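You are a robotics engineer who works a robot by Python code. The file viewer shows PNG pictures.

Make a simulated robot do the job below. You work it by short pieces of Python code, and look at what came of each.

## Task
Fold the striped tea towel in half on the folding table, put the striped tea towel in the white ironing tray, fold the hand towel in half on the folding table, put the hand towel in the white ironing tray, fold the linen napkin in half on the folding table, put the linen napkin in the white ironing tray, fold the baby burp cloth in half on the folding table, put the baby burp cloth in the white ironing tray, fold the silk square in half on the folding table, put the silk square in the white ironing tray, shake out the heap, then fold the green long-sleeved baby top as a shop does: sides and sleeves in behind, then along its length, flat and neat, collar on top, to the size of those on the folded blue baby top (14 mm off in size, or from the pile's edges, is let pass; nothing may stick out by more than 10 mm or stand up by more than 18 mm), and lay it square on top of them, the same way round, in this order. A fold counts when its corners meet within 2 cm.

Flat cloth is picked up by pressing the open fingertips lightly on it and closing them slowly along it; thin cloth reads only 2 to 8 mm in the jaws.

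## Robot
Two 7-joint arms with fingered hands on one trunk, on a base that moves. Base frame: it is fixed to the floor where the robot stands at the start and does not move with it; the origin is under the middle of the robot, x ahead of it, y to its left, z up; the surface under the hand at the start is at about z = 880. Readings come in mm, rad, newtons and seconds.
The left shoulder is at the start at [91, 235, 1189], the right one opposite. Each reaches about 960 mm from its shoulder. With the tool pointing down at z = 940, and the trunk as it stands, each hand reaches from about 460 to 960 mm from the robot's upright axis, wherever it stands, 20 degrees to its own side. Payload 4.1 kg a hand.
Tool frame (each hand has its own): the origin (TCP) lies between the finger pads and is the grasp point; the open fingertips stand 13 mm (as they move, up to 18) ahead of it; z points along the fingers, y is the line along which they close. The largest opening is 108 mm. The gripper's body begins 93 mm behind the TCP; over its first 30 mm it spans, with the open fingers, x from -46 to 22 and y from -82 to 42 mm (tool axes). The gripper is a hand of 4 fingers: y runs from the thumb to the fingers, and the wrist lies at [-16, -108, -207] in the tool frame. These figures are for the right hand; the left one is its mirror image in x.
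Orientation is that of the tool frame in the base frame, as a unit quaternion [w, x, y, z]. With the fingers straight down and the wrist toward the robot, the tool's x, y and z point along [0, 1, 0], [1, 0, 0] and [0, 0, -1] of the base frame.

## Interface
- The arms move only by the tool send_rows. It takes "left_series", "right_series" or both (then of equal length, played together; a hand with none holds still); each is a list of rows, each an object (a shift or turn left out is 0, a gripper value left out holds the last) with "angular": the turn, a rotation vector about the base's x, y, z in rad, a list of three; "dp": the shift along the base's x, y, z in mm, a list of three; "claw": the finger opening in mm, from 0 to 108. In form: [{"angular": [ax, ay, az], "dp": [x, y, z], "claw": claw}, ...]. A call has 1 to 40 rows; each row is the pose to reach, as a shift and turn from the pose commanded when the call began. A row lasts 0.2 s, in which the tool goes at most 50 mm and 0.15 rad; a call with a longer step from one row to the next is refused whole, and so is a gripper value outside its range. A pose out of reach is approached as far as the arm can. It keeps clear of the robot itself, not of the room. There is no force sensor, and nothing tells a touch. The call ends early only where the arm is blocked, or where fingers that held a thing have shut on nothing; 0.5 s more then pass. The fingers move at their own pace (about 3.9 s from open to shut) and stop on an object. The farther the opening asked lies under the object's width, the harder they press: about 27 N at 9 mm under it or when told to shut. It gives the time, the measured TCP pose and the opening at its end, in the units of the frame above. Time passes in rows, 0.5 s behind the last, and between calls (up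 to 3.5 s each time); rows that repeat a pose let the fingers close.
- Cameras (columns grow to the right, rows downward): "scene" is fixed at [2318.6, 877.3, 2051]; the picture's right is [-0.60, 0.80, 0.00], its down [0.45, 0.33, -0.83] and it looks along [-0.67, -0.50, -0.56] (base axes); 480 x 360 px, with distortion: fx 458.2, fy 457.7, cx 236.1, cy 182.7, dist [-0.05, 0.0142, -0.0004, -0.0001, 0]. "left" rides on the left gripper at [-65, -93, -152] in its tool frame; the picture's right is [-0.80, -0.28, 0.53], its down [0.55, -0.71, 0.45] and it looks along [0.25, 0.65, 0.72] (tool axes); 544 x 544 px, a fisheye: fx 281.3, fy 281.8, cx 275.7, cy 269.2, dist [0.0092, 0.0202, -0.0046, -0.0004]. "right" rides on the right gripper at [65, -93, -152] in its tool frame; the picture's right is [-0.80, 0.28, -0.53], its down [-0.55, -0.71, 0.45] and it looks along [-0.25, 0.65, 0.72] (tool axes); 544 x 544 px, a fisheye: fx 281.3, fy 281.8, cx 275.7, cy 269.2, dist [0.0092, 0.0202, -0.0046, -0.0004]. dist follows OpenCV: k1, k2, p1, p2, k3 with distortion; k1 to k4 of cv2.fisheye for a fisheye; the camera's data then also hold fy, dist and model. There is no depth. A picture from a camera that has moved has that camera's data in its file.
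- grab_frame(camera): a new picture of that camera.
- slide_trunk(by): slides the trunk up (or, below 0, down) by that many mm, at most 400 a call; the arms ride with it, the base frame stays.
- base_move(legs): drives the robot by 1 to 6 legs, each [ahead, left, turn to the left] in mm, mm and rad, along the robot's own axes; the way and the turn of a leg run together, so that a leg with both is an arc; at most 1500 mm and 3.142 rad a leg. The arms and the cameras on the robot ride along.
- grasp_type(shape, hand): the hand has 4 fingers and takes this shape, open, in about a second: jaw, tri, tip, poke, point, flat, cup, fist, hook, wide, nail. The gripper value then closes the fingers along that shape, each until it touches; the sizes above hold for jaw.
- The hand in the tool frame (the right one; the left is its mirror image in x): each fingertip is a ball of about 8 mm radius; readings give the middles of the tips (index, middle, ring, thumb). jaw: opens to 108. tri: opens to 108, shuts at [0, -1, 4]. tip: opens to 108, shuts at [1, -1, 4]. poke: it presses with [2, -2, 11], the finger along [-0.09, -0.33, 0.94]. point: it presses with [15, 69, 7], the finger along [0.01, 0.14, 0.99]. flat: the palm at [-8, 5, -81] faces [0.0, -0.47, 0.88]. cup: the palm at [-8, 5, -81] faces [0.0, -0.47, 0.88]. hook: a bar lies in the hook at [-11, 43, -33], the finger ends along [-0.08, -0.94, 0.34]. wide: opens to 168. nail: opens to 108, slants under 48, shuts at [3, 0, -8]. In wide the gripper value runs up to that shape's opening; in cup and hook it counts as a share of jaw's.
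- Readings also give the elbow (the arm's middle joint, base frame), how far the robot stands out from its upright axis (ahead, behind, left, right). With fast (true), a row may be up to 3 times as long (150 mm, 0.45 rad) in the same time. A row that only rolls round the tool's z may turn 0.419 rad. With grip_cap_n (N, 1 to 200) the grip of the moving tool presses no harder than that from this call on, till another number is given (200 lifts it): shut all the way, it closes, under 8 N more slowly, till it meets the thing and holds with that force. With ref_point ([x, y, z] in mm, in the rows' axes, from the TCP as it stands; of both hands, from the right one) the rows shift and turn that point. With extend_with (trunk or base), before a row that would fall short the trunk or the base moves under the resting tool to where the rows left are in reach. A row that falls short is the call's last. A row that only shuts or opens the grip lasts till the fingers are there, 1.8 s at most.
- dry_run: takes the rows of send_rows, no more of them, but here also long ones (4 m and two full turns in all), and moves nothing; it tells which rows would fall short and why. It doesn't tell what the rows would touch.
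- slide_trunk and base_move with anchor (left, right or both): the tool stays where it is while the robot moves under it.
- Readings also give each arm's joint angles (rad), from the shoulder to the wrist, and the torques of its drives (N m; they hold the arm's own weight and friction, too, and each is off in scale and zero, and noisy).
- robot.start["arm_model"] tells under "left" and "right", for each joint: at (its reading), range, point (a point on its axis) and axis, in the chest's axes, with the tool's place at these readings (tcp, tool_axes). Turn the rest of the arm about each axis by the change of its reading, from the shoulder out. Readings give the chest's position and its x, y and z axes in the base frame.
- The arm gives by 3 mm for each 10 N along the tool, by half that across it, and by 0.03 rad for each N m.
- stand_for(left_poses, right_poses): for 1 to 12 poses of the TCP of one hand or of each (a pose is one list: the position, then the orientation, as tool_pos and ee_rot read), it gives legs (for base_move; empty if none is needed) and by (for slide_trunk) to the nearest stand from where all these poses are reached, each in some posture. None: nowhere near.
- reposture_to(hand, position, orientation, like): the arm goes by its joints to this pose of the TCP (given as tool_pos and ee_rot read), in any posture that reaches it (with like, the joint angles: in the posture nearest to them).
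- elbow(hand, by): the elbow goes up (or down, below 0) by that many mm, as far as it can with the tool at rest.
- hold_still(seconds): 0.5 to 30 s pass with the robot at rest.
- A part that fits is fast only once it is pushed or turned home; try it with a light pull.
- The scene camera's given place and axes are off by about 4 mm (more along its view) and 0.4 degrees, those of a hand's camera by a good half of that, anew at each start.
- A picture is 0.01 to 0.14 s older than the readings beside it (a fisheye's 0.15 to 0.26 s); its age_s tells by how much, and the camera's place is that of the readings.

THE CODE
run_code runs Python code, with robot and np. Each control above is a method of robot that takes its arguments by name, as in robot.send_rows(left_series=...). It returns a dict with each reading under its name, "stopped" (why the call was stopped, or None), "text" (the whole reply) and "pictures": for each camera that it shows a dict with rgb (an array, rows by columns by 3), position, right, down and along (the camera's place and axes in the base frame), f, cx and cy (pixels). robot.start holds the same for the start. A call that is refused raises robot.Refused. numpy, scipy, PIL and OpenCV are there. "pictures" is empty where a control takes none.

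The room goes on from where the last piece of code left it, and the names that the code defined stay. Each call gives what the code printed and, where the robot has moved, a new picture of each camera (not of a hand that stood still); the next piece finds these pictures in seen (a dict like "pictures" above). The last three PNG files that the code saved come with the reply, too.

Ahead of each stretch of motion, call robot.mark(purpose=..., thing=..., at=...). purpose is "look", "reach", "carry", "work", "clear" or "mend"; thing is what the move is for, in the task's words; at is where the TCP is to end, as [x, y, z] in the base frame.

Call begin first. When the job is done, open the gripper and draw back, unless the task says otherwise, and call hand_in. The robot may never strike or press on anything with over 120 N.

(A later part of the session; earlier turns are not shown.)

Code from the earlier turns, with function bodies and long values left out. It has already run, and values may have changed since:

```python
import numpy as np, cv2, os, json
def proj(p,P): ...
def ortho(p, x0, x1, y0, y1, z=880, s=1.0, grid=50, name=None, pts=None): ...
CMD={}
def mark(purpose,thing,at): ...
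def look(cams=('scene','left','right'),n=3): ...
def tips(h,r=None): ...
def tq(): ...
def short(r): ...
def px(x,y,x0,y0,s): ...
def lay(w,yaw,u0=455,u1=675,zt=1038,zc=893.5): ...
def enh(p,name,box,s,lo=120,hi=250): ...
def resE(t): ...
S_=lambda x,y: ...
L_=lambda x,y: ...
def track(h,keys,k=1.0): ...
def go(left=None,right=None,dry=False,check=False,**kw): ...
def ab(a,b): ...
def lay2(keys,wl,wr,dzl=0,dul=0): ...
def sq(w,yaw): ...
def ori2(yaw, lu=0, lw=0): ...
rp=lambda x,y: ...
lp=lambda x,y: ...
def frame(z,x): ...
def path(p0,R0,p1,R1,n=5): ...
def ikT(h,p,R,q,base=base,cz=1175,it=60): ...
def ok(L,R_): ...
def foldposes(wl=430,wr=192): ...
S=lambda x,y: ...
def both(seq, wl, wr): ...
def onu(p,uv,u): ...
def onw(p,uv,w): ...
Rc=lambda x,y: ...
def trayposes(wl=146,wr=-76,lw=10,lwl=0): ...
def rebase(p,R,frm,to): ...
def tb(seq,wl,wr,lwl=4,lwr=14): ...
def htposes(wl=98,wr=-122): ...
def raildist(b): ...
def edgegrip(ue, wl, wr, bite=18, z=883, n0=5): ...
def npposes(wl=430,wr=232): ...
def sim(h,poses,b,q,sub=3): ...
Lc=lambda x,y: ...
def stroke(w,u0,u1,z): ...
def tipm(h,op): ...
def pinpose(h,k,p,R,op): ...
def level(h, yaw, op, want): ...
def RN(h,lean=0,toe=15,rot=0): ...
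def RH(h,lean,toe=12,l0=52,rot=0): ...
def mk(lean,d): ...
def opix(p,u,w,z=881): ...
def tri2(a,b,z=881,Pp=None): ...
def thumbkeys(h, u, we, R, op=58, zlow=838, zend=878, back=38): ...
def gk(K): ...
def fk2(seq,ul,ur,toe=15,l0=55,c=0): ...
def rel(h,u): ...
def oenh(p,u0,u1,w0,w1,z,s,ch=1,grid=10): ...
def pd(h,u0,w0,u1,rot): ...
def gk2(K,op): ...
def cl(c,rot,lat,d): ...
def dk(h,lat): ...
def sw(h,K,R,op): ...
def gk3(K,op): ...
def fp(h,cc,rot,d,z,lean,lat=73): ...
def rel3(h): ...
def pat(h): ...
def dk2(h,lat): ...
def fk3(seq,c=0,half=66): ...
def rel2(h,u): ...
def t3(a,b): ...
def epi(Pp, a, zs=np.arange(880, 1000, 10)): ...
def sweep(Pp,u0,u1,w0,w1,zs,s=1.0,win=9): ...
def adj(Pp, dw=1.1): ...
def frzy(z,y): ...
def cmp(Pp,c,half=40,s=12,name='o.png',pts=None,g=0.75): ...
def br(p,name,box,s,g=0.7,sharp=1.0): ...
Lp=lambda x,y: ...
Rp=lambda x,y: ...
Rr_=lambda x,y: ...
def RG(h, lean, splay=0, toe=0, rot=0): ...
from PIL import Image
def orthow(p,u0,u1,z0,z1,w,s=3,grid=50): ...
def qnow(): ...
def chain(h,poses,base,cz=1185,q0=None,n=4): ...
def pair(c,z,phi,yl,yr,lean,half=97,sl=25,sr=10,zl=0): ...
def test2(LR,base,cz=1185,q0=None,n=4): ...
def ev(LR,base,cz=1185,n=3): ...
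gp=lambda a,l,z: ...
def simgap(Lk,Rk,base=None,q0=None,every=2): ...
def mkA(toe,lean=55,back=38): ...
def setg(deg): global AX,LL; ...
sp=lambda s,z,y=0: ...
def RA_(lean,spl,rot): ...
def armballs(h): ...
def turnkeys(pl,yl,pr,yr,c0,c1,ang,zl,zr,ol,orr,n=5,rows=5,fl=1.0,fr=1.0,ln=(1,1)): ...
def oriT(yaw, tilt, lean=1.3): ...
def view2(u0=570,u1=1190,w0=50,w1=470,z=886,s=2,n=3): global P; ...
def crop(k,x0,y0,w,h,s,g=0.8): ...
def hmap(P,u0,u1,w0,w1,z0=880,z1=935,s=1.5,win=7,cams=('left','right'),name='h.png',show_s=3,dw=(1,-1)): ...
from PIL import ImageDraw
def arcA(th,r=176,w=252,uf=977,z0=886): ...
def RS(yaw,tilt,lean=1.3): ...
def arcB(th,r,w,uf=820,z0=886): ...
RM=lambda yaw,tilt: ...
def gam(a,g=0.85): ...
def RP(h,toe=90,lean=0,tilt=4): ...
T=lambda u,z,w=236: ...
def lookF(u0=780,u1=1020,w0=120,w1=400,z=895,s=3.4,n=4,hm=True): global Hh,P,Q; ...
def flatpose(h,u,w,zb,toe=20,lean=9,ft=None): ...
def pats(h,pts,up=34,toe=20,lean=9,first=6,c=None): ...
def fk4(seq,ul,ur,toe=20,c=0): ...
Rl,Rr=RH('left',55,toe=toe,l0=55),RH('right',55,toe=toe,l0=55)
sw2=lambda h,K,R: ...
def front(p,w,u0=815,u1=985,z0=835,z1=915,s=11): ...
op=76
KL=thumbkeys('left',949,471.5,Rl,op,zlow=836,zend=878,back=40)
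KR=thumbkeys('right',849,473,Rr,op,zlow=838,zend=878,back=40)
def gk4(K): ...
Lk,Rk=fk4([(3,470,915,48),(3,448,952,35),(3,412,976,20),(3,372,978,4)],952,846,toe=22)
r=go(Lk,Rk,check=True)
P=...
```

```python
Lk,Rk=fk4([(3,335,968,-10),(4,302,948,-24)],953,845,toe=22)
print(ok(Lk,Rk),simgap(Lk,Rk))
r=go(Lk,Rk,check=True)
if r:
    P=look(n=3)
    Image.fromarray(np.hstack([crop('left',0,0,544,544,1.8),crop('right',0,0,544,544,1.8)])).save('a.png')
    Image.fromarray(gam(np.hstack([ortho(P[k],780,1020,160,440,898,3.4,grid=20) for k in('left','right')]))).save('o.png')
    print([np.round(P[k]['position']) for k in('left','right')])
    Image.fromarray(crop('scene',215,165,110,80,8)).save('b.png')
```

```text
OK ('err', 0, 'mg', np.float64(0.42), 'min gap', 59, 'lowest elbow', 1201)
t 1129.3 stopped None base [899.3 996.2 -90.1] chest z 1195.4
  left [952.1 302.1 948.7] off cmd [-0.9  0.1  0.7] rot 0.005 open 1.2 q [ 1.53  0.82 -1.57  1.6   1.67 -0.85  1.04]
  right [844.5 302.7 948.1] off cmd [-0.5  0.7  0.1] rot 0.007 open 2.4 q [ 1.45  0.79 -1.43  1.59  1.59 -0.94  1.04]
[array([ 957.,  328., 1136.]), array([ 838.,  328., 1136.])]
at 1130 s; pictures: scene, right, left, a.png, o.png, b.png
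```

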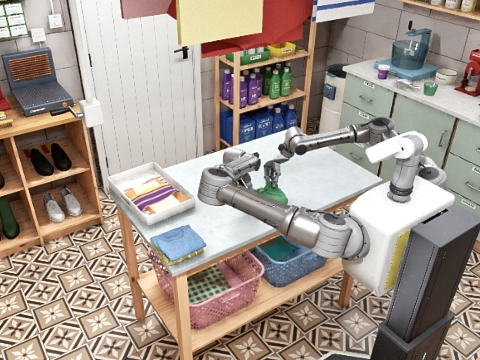

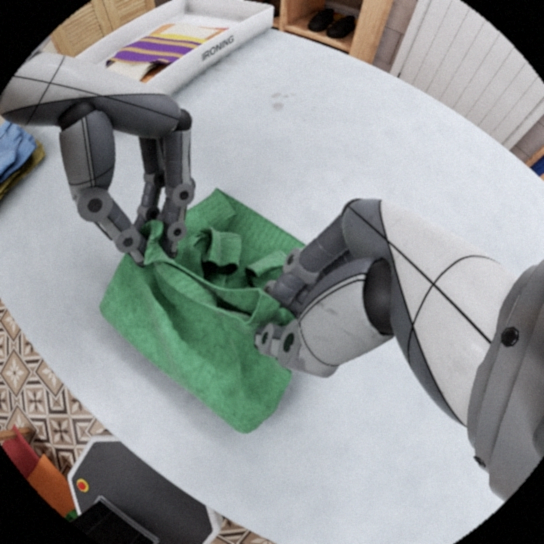

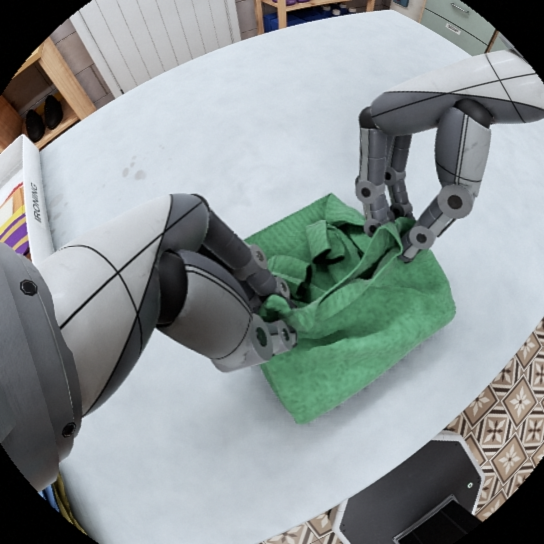

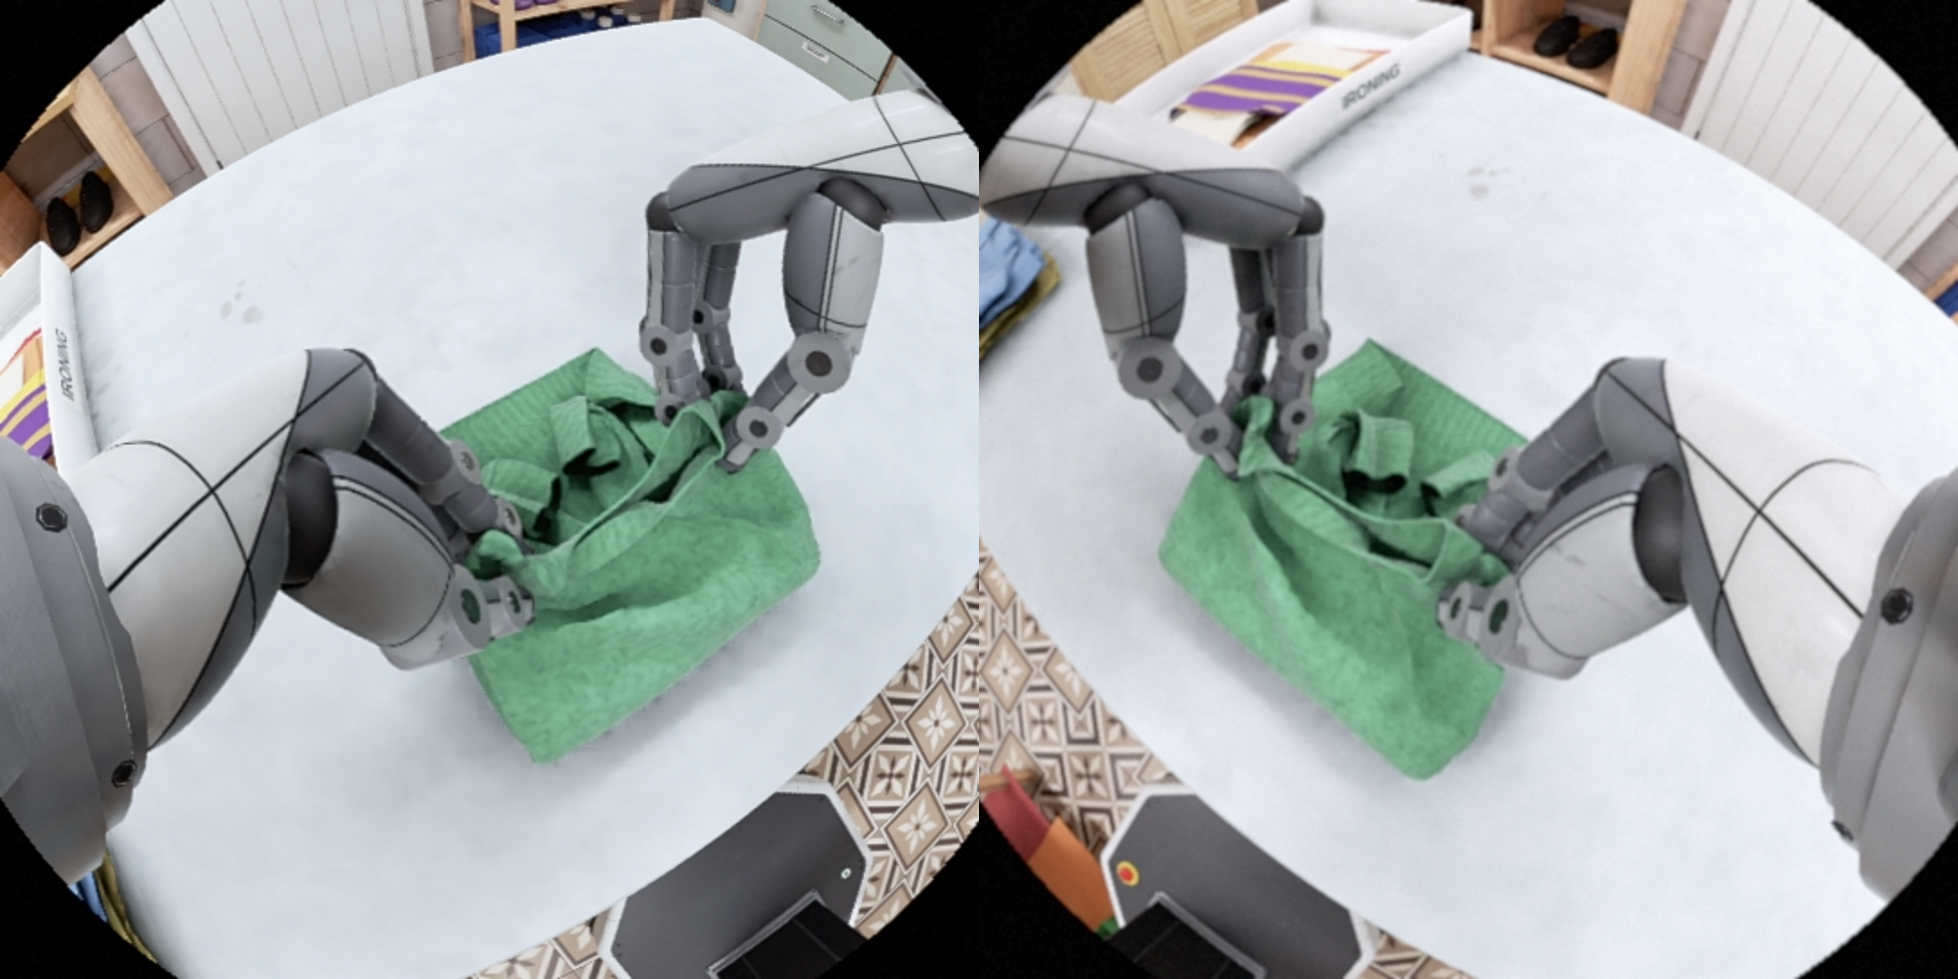

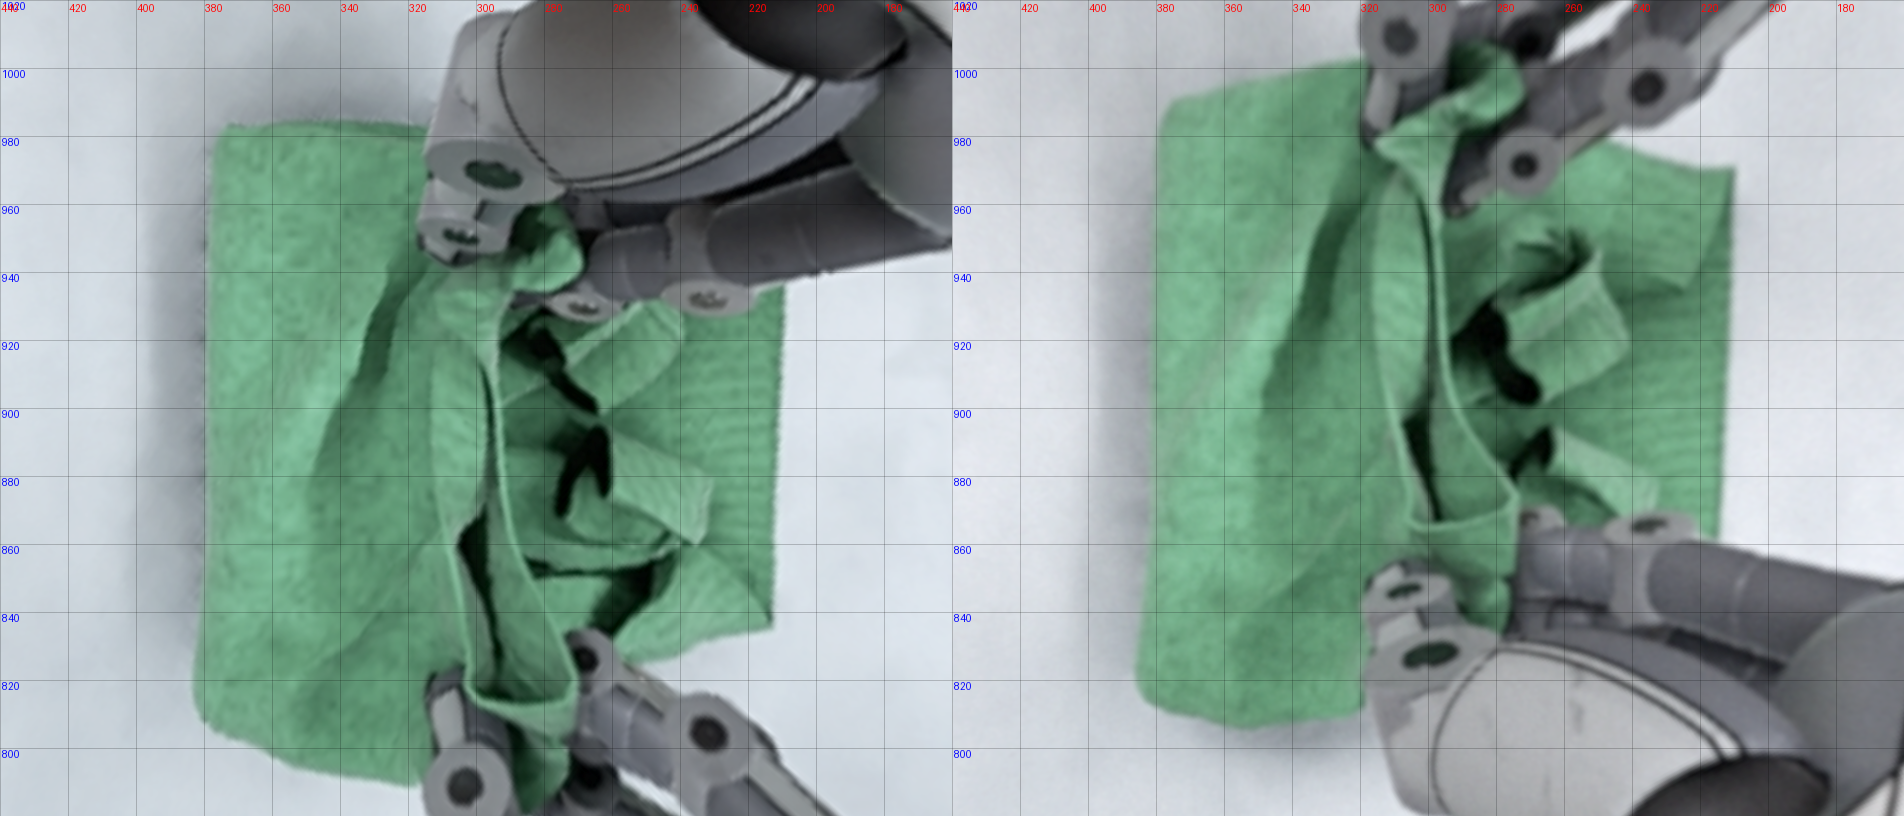

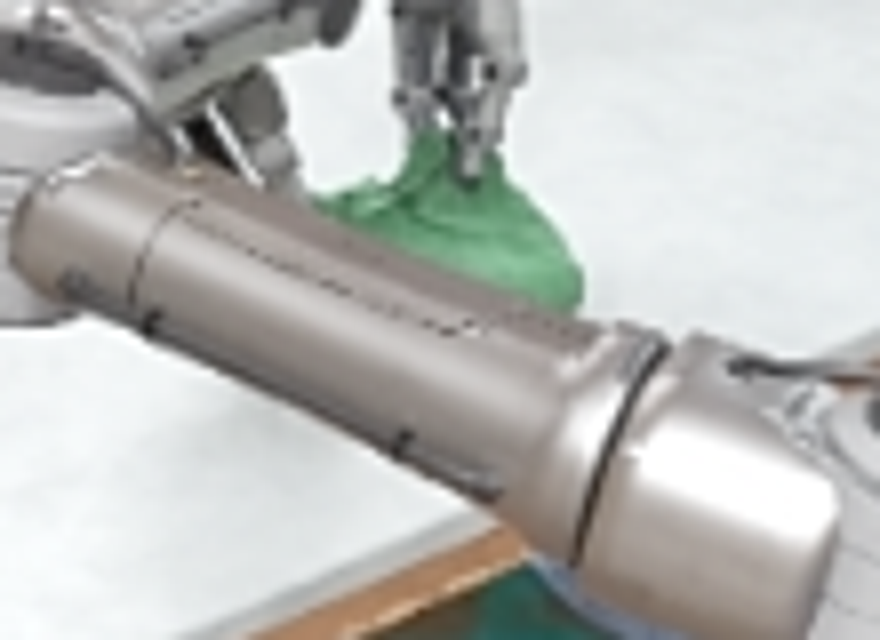

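```python
Lk,Rk=fk4([(4,272,942,-30),(3,260,933,-32)],954,844,toe=22)
print(ok(Lk,Rk),simgap(Lk,Rk))
mark('work','green baby top',(844,260,933))
r=go(Lk,Rk,check=True)
if r:
    P=look(n=3)
    print(tips('left').round(0),tips('right').round(0))
    Image.fromarray(np.hstack([crop('left',0,0,544,544,1.8),crop('right',0,0,544,544,1.8)])).save('a.png')
    Image.fromarray(gam(np.hstack([ortho(P[k],780,1020,160,440,898,3.4,grid=20) for k in('left','right')]))).save('o.png')
    print([np.round(P[k]['position']) for k in('left','right')])
    Hh,Q=hmap(P,780,1020,180,400,z0=880,z1=960)
```

```text
OK ('err', 0, 'mg', np.float64(0.89), 'min gap', 61, 'lowest elbow', 1196)
t 1132.2 stopped None base [899.3 996.2 -90.1] chest z 1196.1
  left [952.9 260.6 932.9] off cmd [-1.1  0.6 -0.1] rot 0.008 open 1.1 q [ 1.5   0.64 -1.48  1.19  1.9  -1.04  0.75]
  right [843.4 260.9 932.9] off cmd [-0.6  0.9 -0.1] rot 0.004 open 2.4 q [ 1.44  0.62 -1.36  1.19  1.79 -1.1   0.78]
[[942. 257. 930.]
 [959. 258. 924.]
 [979. 259. 922.]
 [954. 271. 936.]] [[853. 258. 929.]
 [837. 258. 925.]
 [818. 260. 923.]
 [844. 269. 936.]]
[array([ 958.,  260., 1122.]), array([ 837.,  260., 1123.])]
at 1132 s; pictures: scene, right, left, a.png, o.png, h.png
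```

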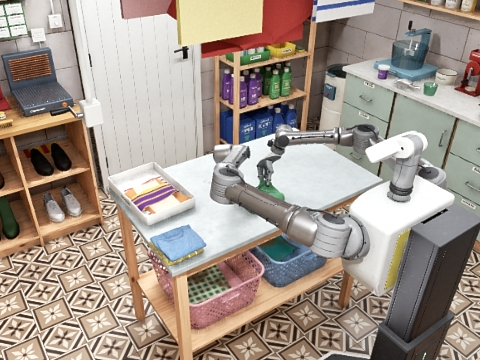

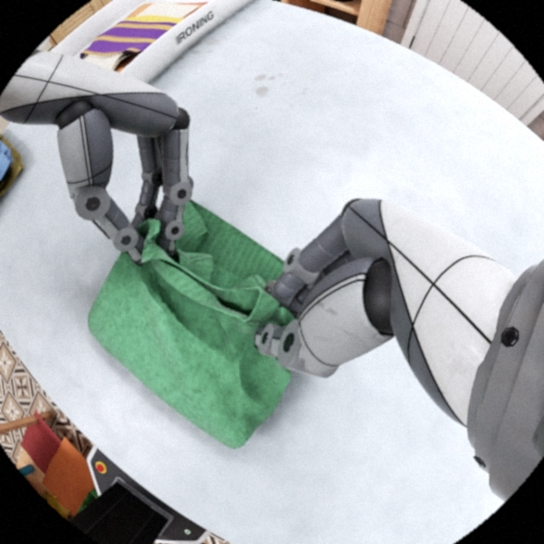

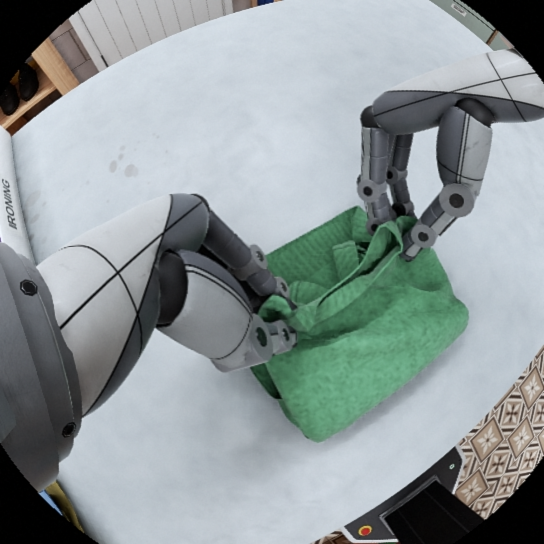

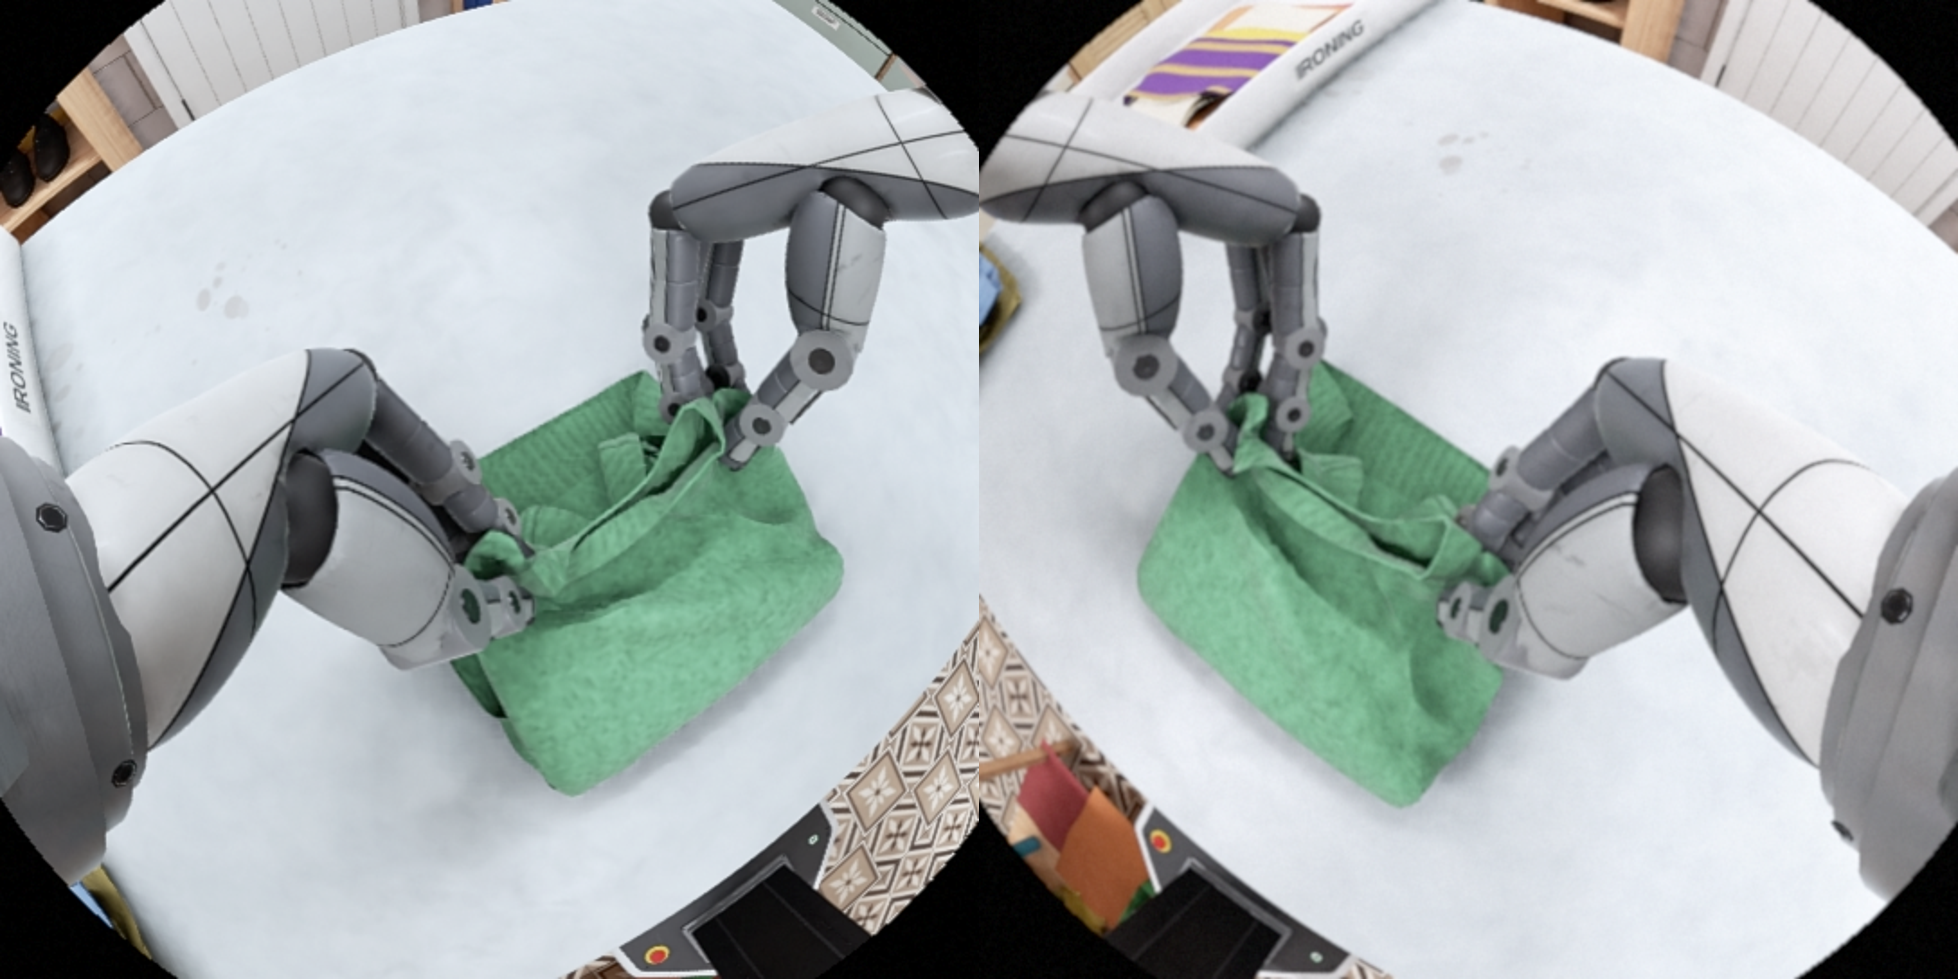

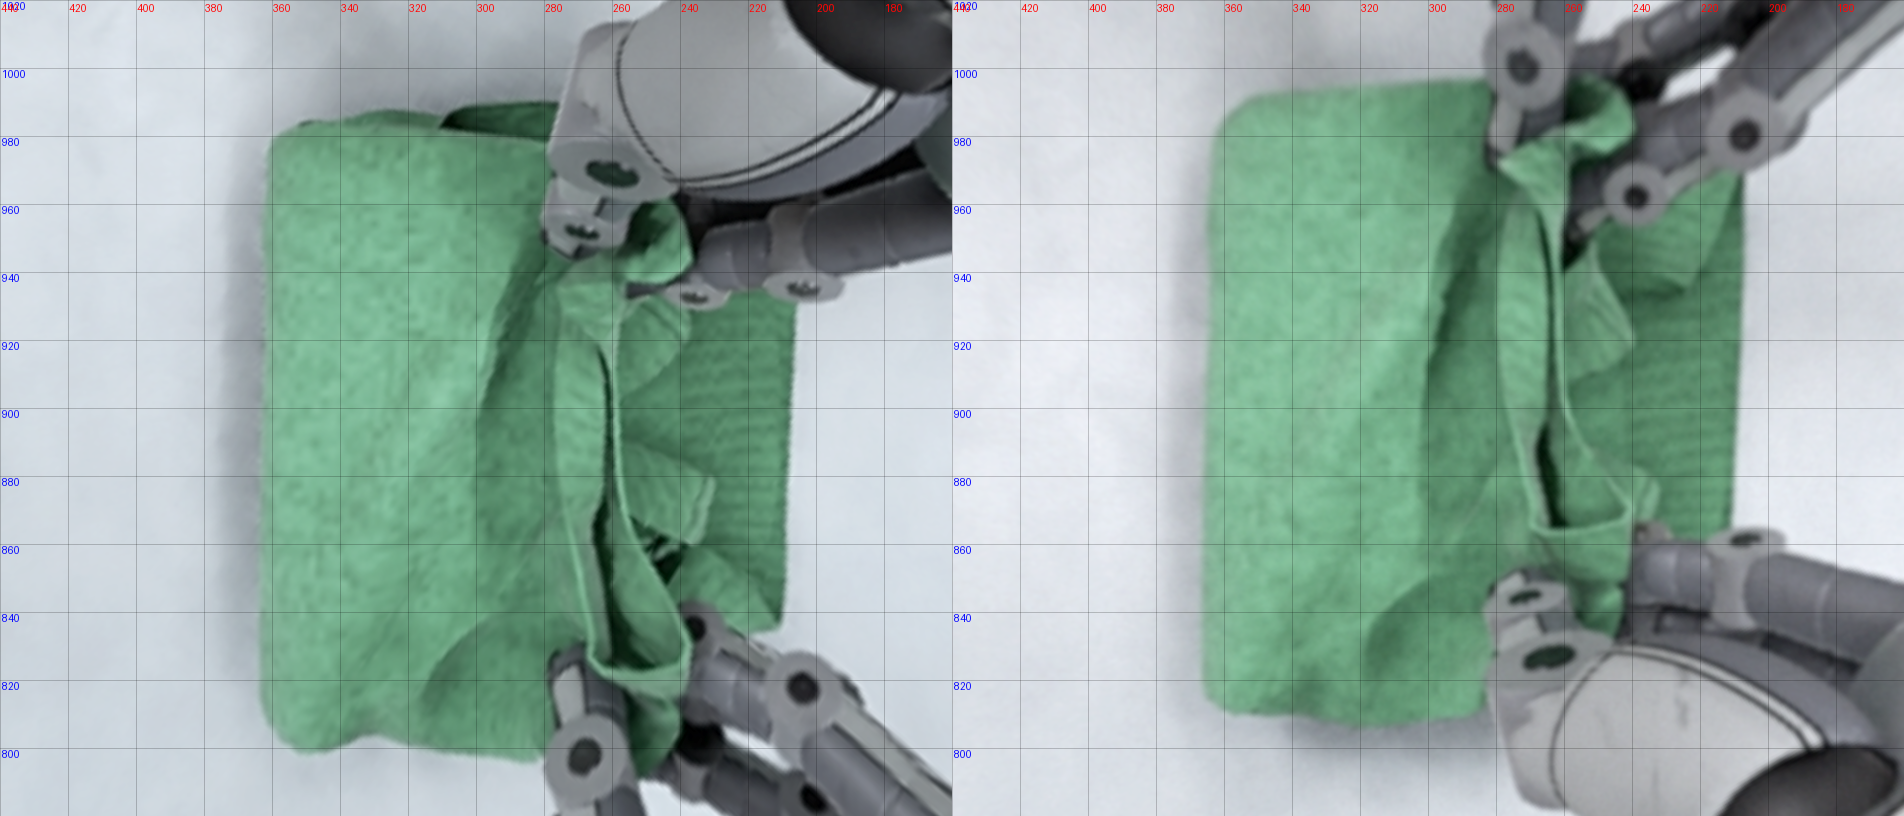

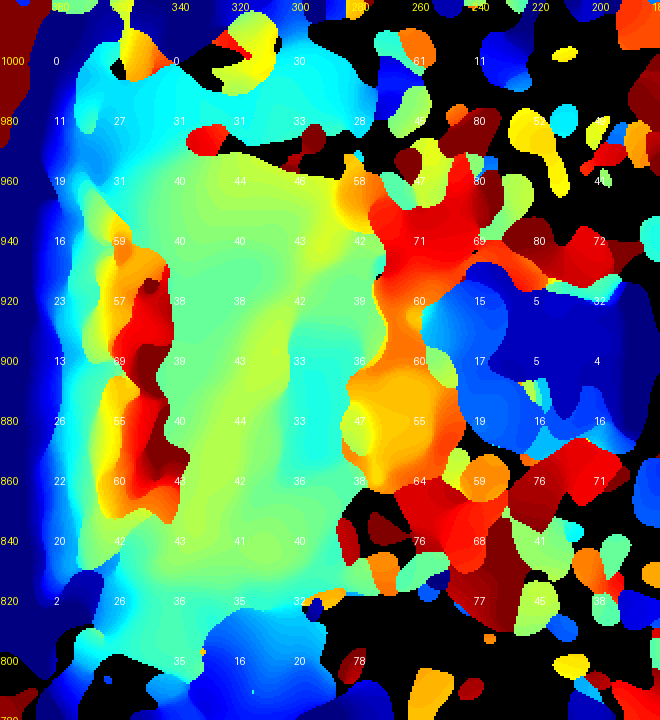

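```python
def rel(h):
    t=tips(h); R0=CMD[h][1]; o=46; u=t[3][0]; Rf=lambda l: RH(h,l,toe=22,l0=55)
    m=CMD[h][0]+R0@tipm(h,2)[1]
    return [(8,pinpose(h,1,m+[0,-2,2],R0,o),R0,o),(1,None,None,o),(4,pinpose(h,3,(u,278,943),Rf(-14),o),Rf(-14),o),(4,pinpose(h,3,(u,254,925),Rf(3),o),Rf(3),o),(3,pinpose(h,3,(u,249,904),Rf(8),o),Rf(8),o),(1,None,None,o),(3,pinpose(h,3,(u,250,945),Rf(8),o),None,o-6)]
Lk,Rk=rel('left'),rel('right')
for h,K in(('left',Lk),('right',Rk)):
    for k in (K[0],K[2],K[3],K[4]): print(h,(np.array(tipm(h,46))@k[2].T+k[1]).round(0).tolist())
Lk+=[(6,(1020,225,990),RN('left',3,60),8)]; Rk+=[(6,(780,225,990),RN('right',3,60),8)]
print(ok(Lk,Rk),simgap(Lk,Rk))
mark('work','green baby top',Rk[4][1])
r=go(Lk,Rk,check=True)
if r:
    P=look(n=4)
    Image.fromarray(gam(np.hstack([ortho(P[k],780,1020,170,400,905,4.1,grid=20) for k in('left','right')]))).save('o.png')
    Hh,Q=hmap(P,780,1020,180,400,z0=880,z1=950)
    Image.fromarray(np.hstack([crop('left',240,120,300,300,3.2),crop('right',4,120,300,300,3.2)])).save('a.png')
```

```text
left [[943.0, 253.0, 931.0], [960.0, 252.0, 924.0], [978.0, 250.0, 920.0], [967.0, 304.0, 958.0]]
left [[929.0, 221.0, 933.0], [947.0, 218.0, 926.0], [965.0, 215.0, 924.0], [954.0, 278.0, 943.0]]
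left [[929.0, 197.0, 932.0], [947.0, 192.0, 927.0], [965.0, 188.0, 925.0], [954.0, 254.0, 925.0]]
left [[929.0, 192.0, 916.0], [947.0, 187.0, 911.0], [965.0, 183.0, 910.0], [954.0, 249.0, 904.0]]
right [[855.0, 253.0, 931.0], [838.0, 252.0, 924.0], [820.0, 250.0, 920.0], [831.0, 304.0, 958.0]]
right [[868.0, 221.0, 933.0], [851.0, 218.0, 926.0], [833.0, 215.0, 924.0], [844.0, 278.0, 943.0]]
right [[868.0, 197.0, 932.0], [851.0, 192.0, 927.0], [833.0, 188.0, 925.0], [844.0, 254.0, 925.0]]
right [[868.0, 192.0, 916.0], [851.0, 187.0, 911.0], [833.0, 183.0, 910.0], [844.0, 249.0, 904.0]]
OK ('err', 0, 'mg', np.float64(0.89), 'min gap', 46, 'lowest elbow', 1141)
t 1139.4 stopped None base [899.3 996.2 -90.1] chest z 1196.3
  left [1019.4  225.5  990.5] off cmd [-0.6  0.5  0.5] rot 0.006 open 12.6 q [ 1.57  0.87 -1.55  1.41  2.   -0.69 -0.36]
  right [779.7 225.6 990.2] off cmd [-0.3  0.6  0.2] rot 0.006 open 11.3 q [ 1.52  0.86 -1.46  1.41  1.92 -0.73 -0.32]
at 1139 s; pictures: scene, right, left, o.png, h.png, a.png
```

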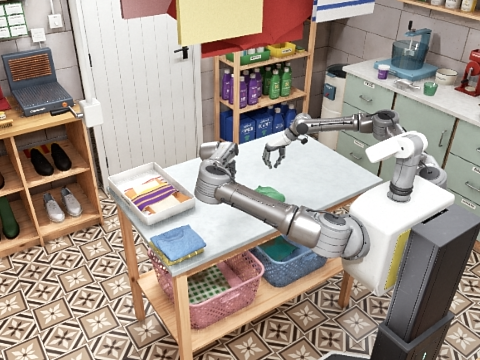

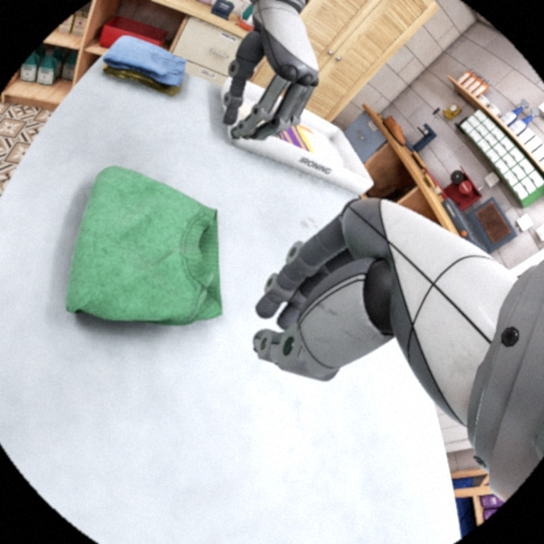

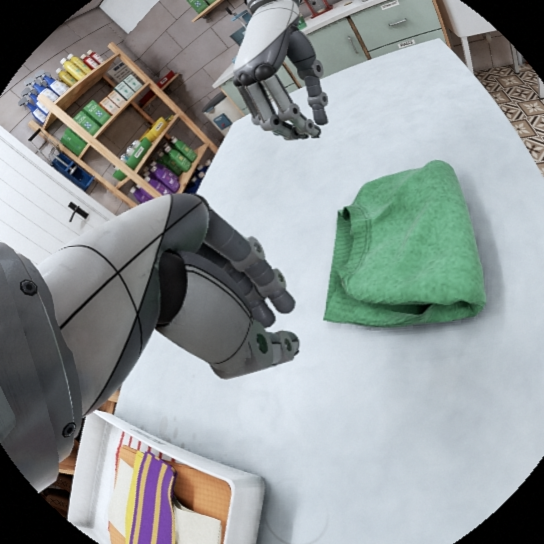

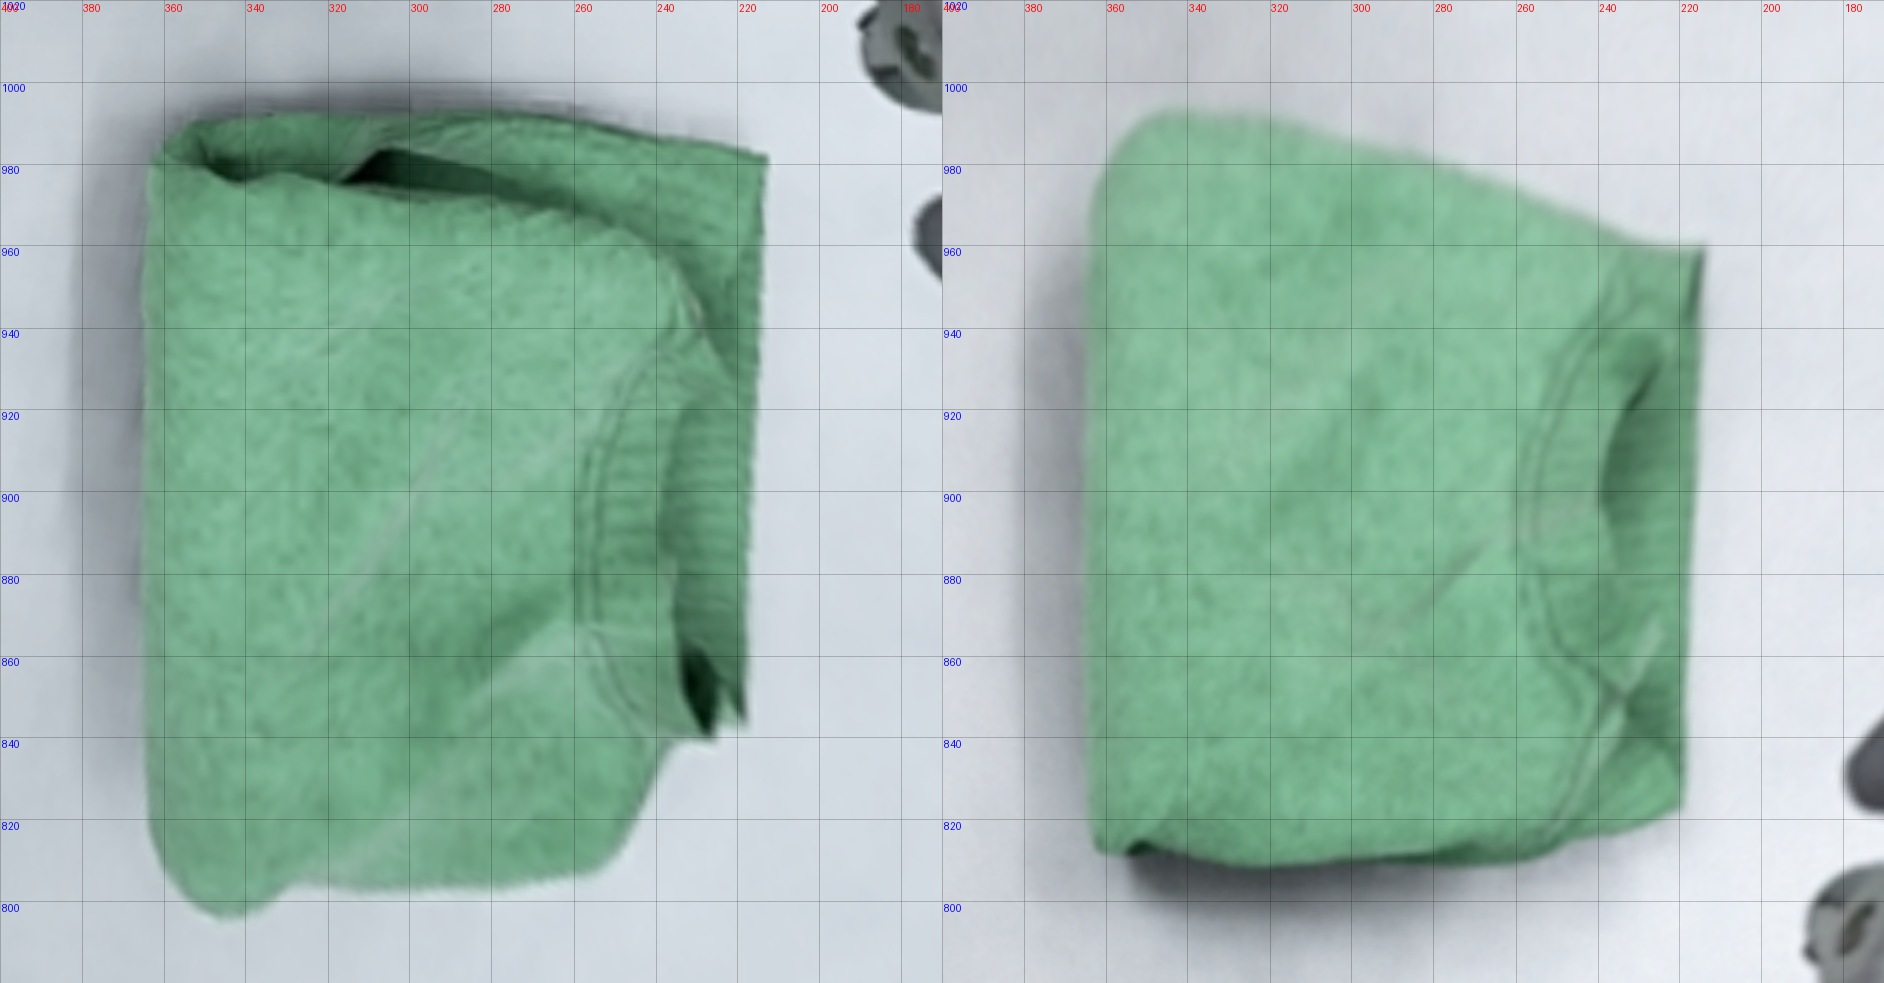

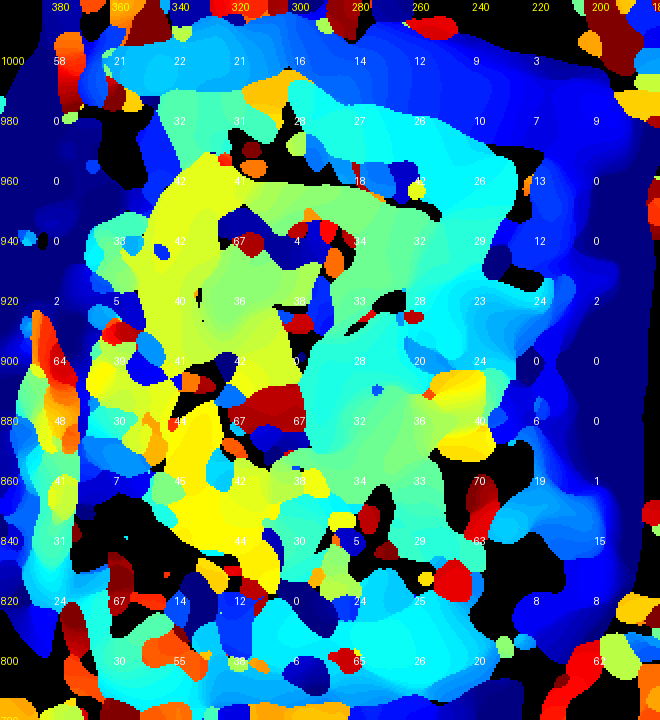

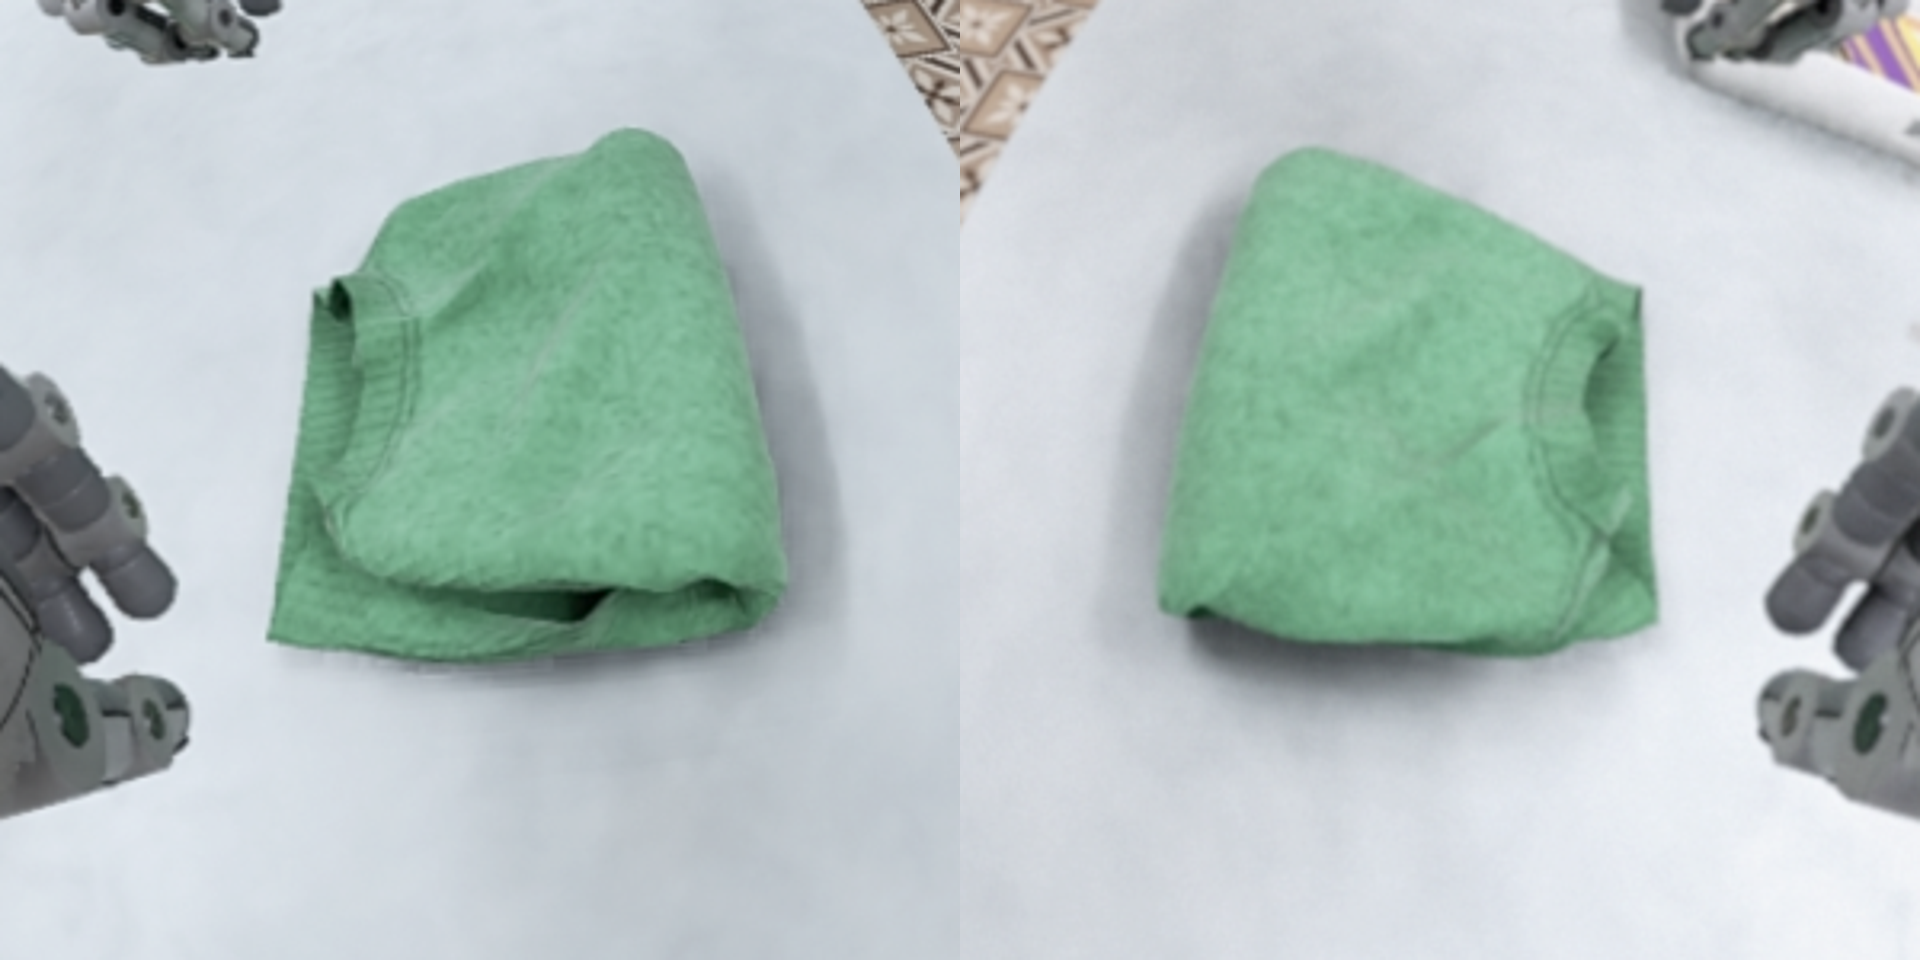

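```python
P=look(n=8); PS5=P
Image.fromarray(gam(np.hstack([ortho(P[k],820,980,190,290,905,9,grid=0) for k in('left','right')]),0.8)).save('a.png')
print([np.round(P[k]['position']) for k in('left','right')])
for nm,a,b in(('hem A',(982,212.5),(959,214)),('hem B',(842,218),(824,219)),('neck B',(840,226),(868,224)),('crease A',(980,363),(978,361)),('neck c',(895,238),(900,239))):
    print(nm,tri2(a,b,905))
```

```text
[array([1075.,  332., 1137.]), array([ 723.,  332., 1137.])]
hem A (array([975.7, 205. , 888.9]), [0.7, 0.7])
hem B (array([829.5, 212.3, 892.4]), [0.5, 0.5])
neck B (array([857.1, 232.9, 922.1]), [0.8, 0.8])
crease A (array([979.5, 362.2, 903.7]), [1.0, 1.0])
neck c (array([897.6, 239.8, 908.2]), [0.5, 0.5])
at 1139 s; pictures: a.png
```

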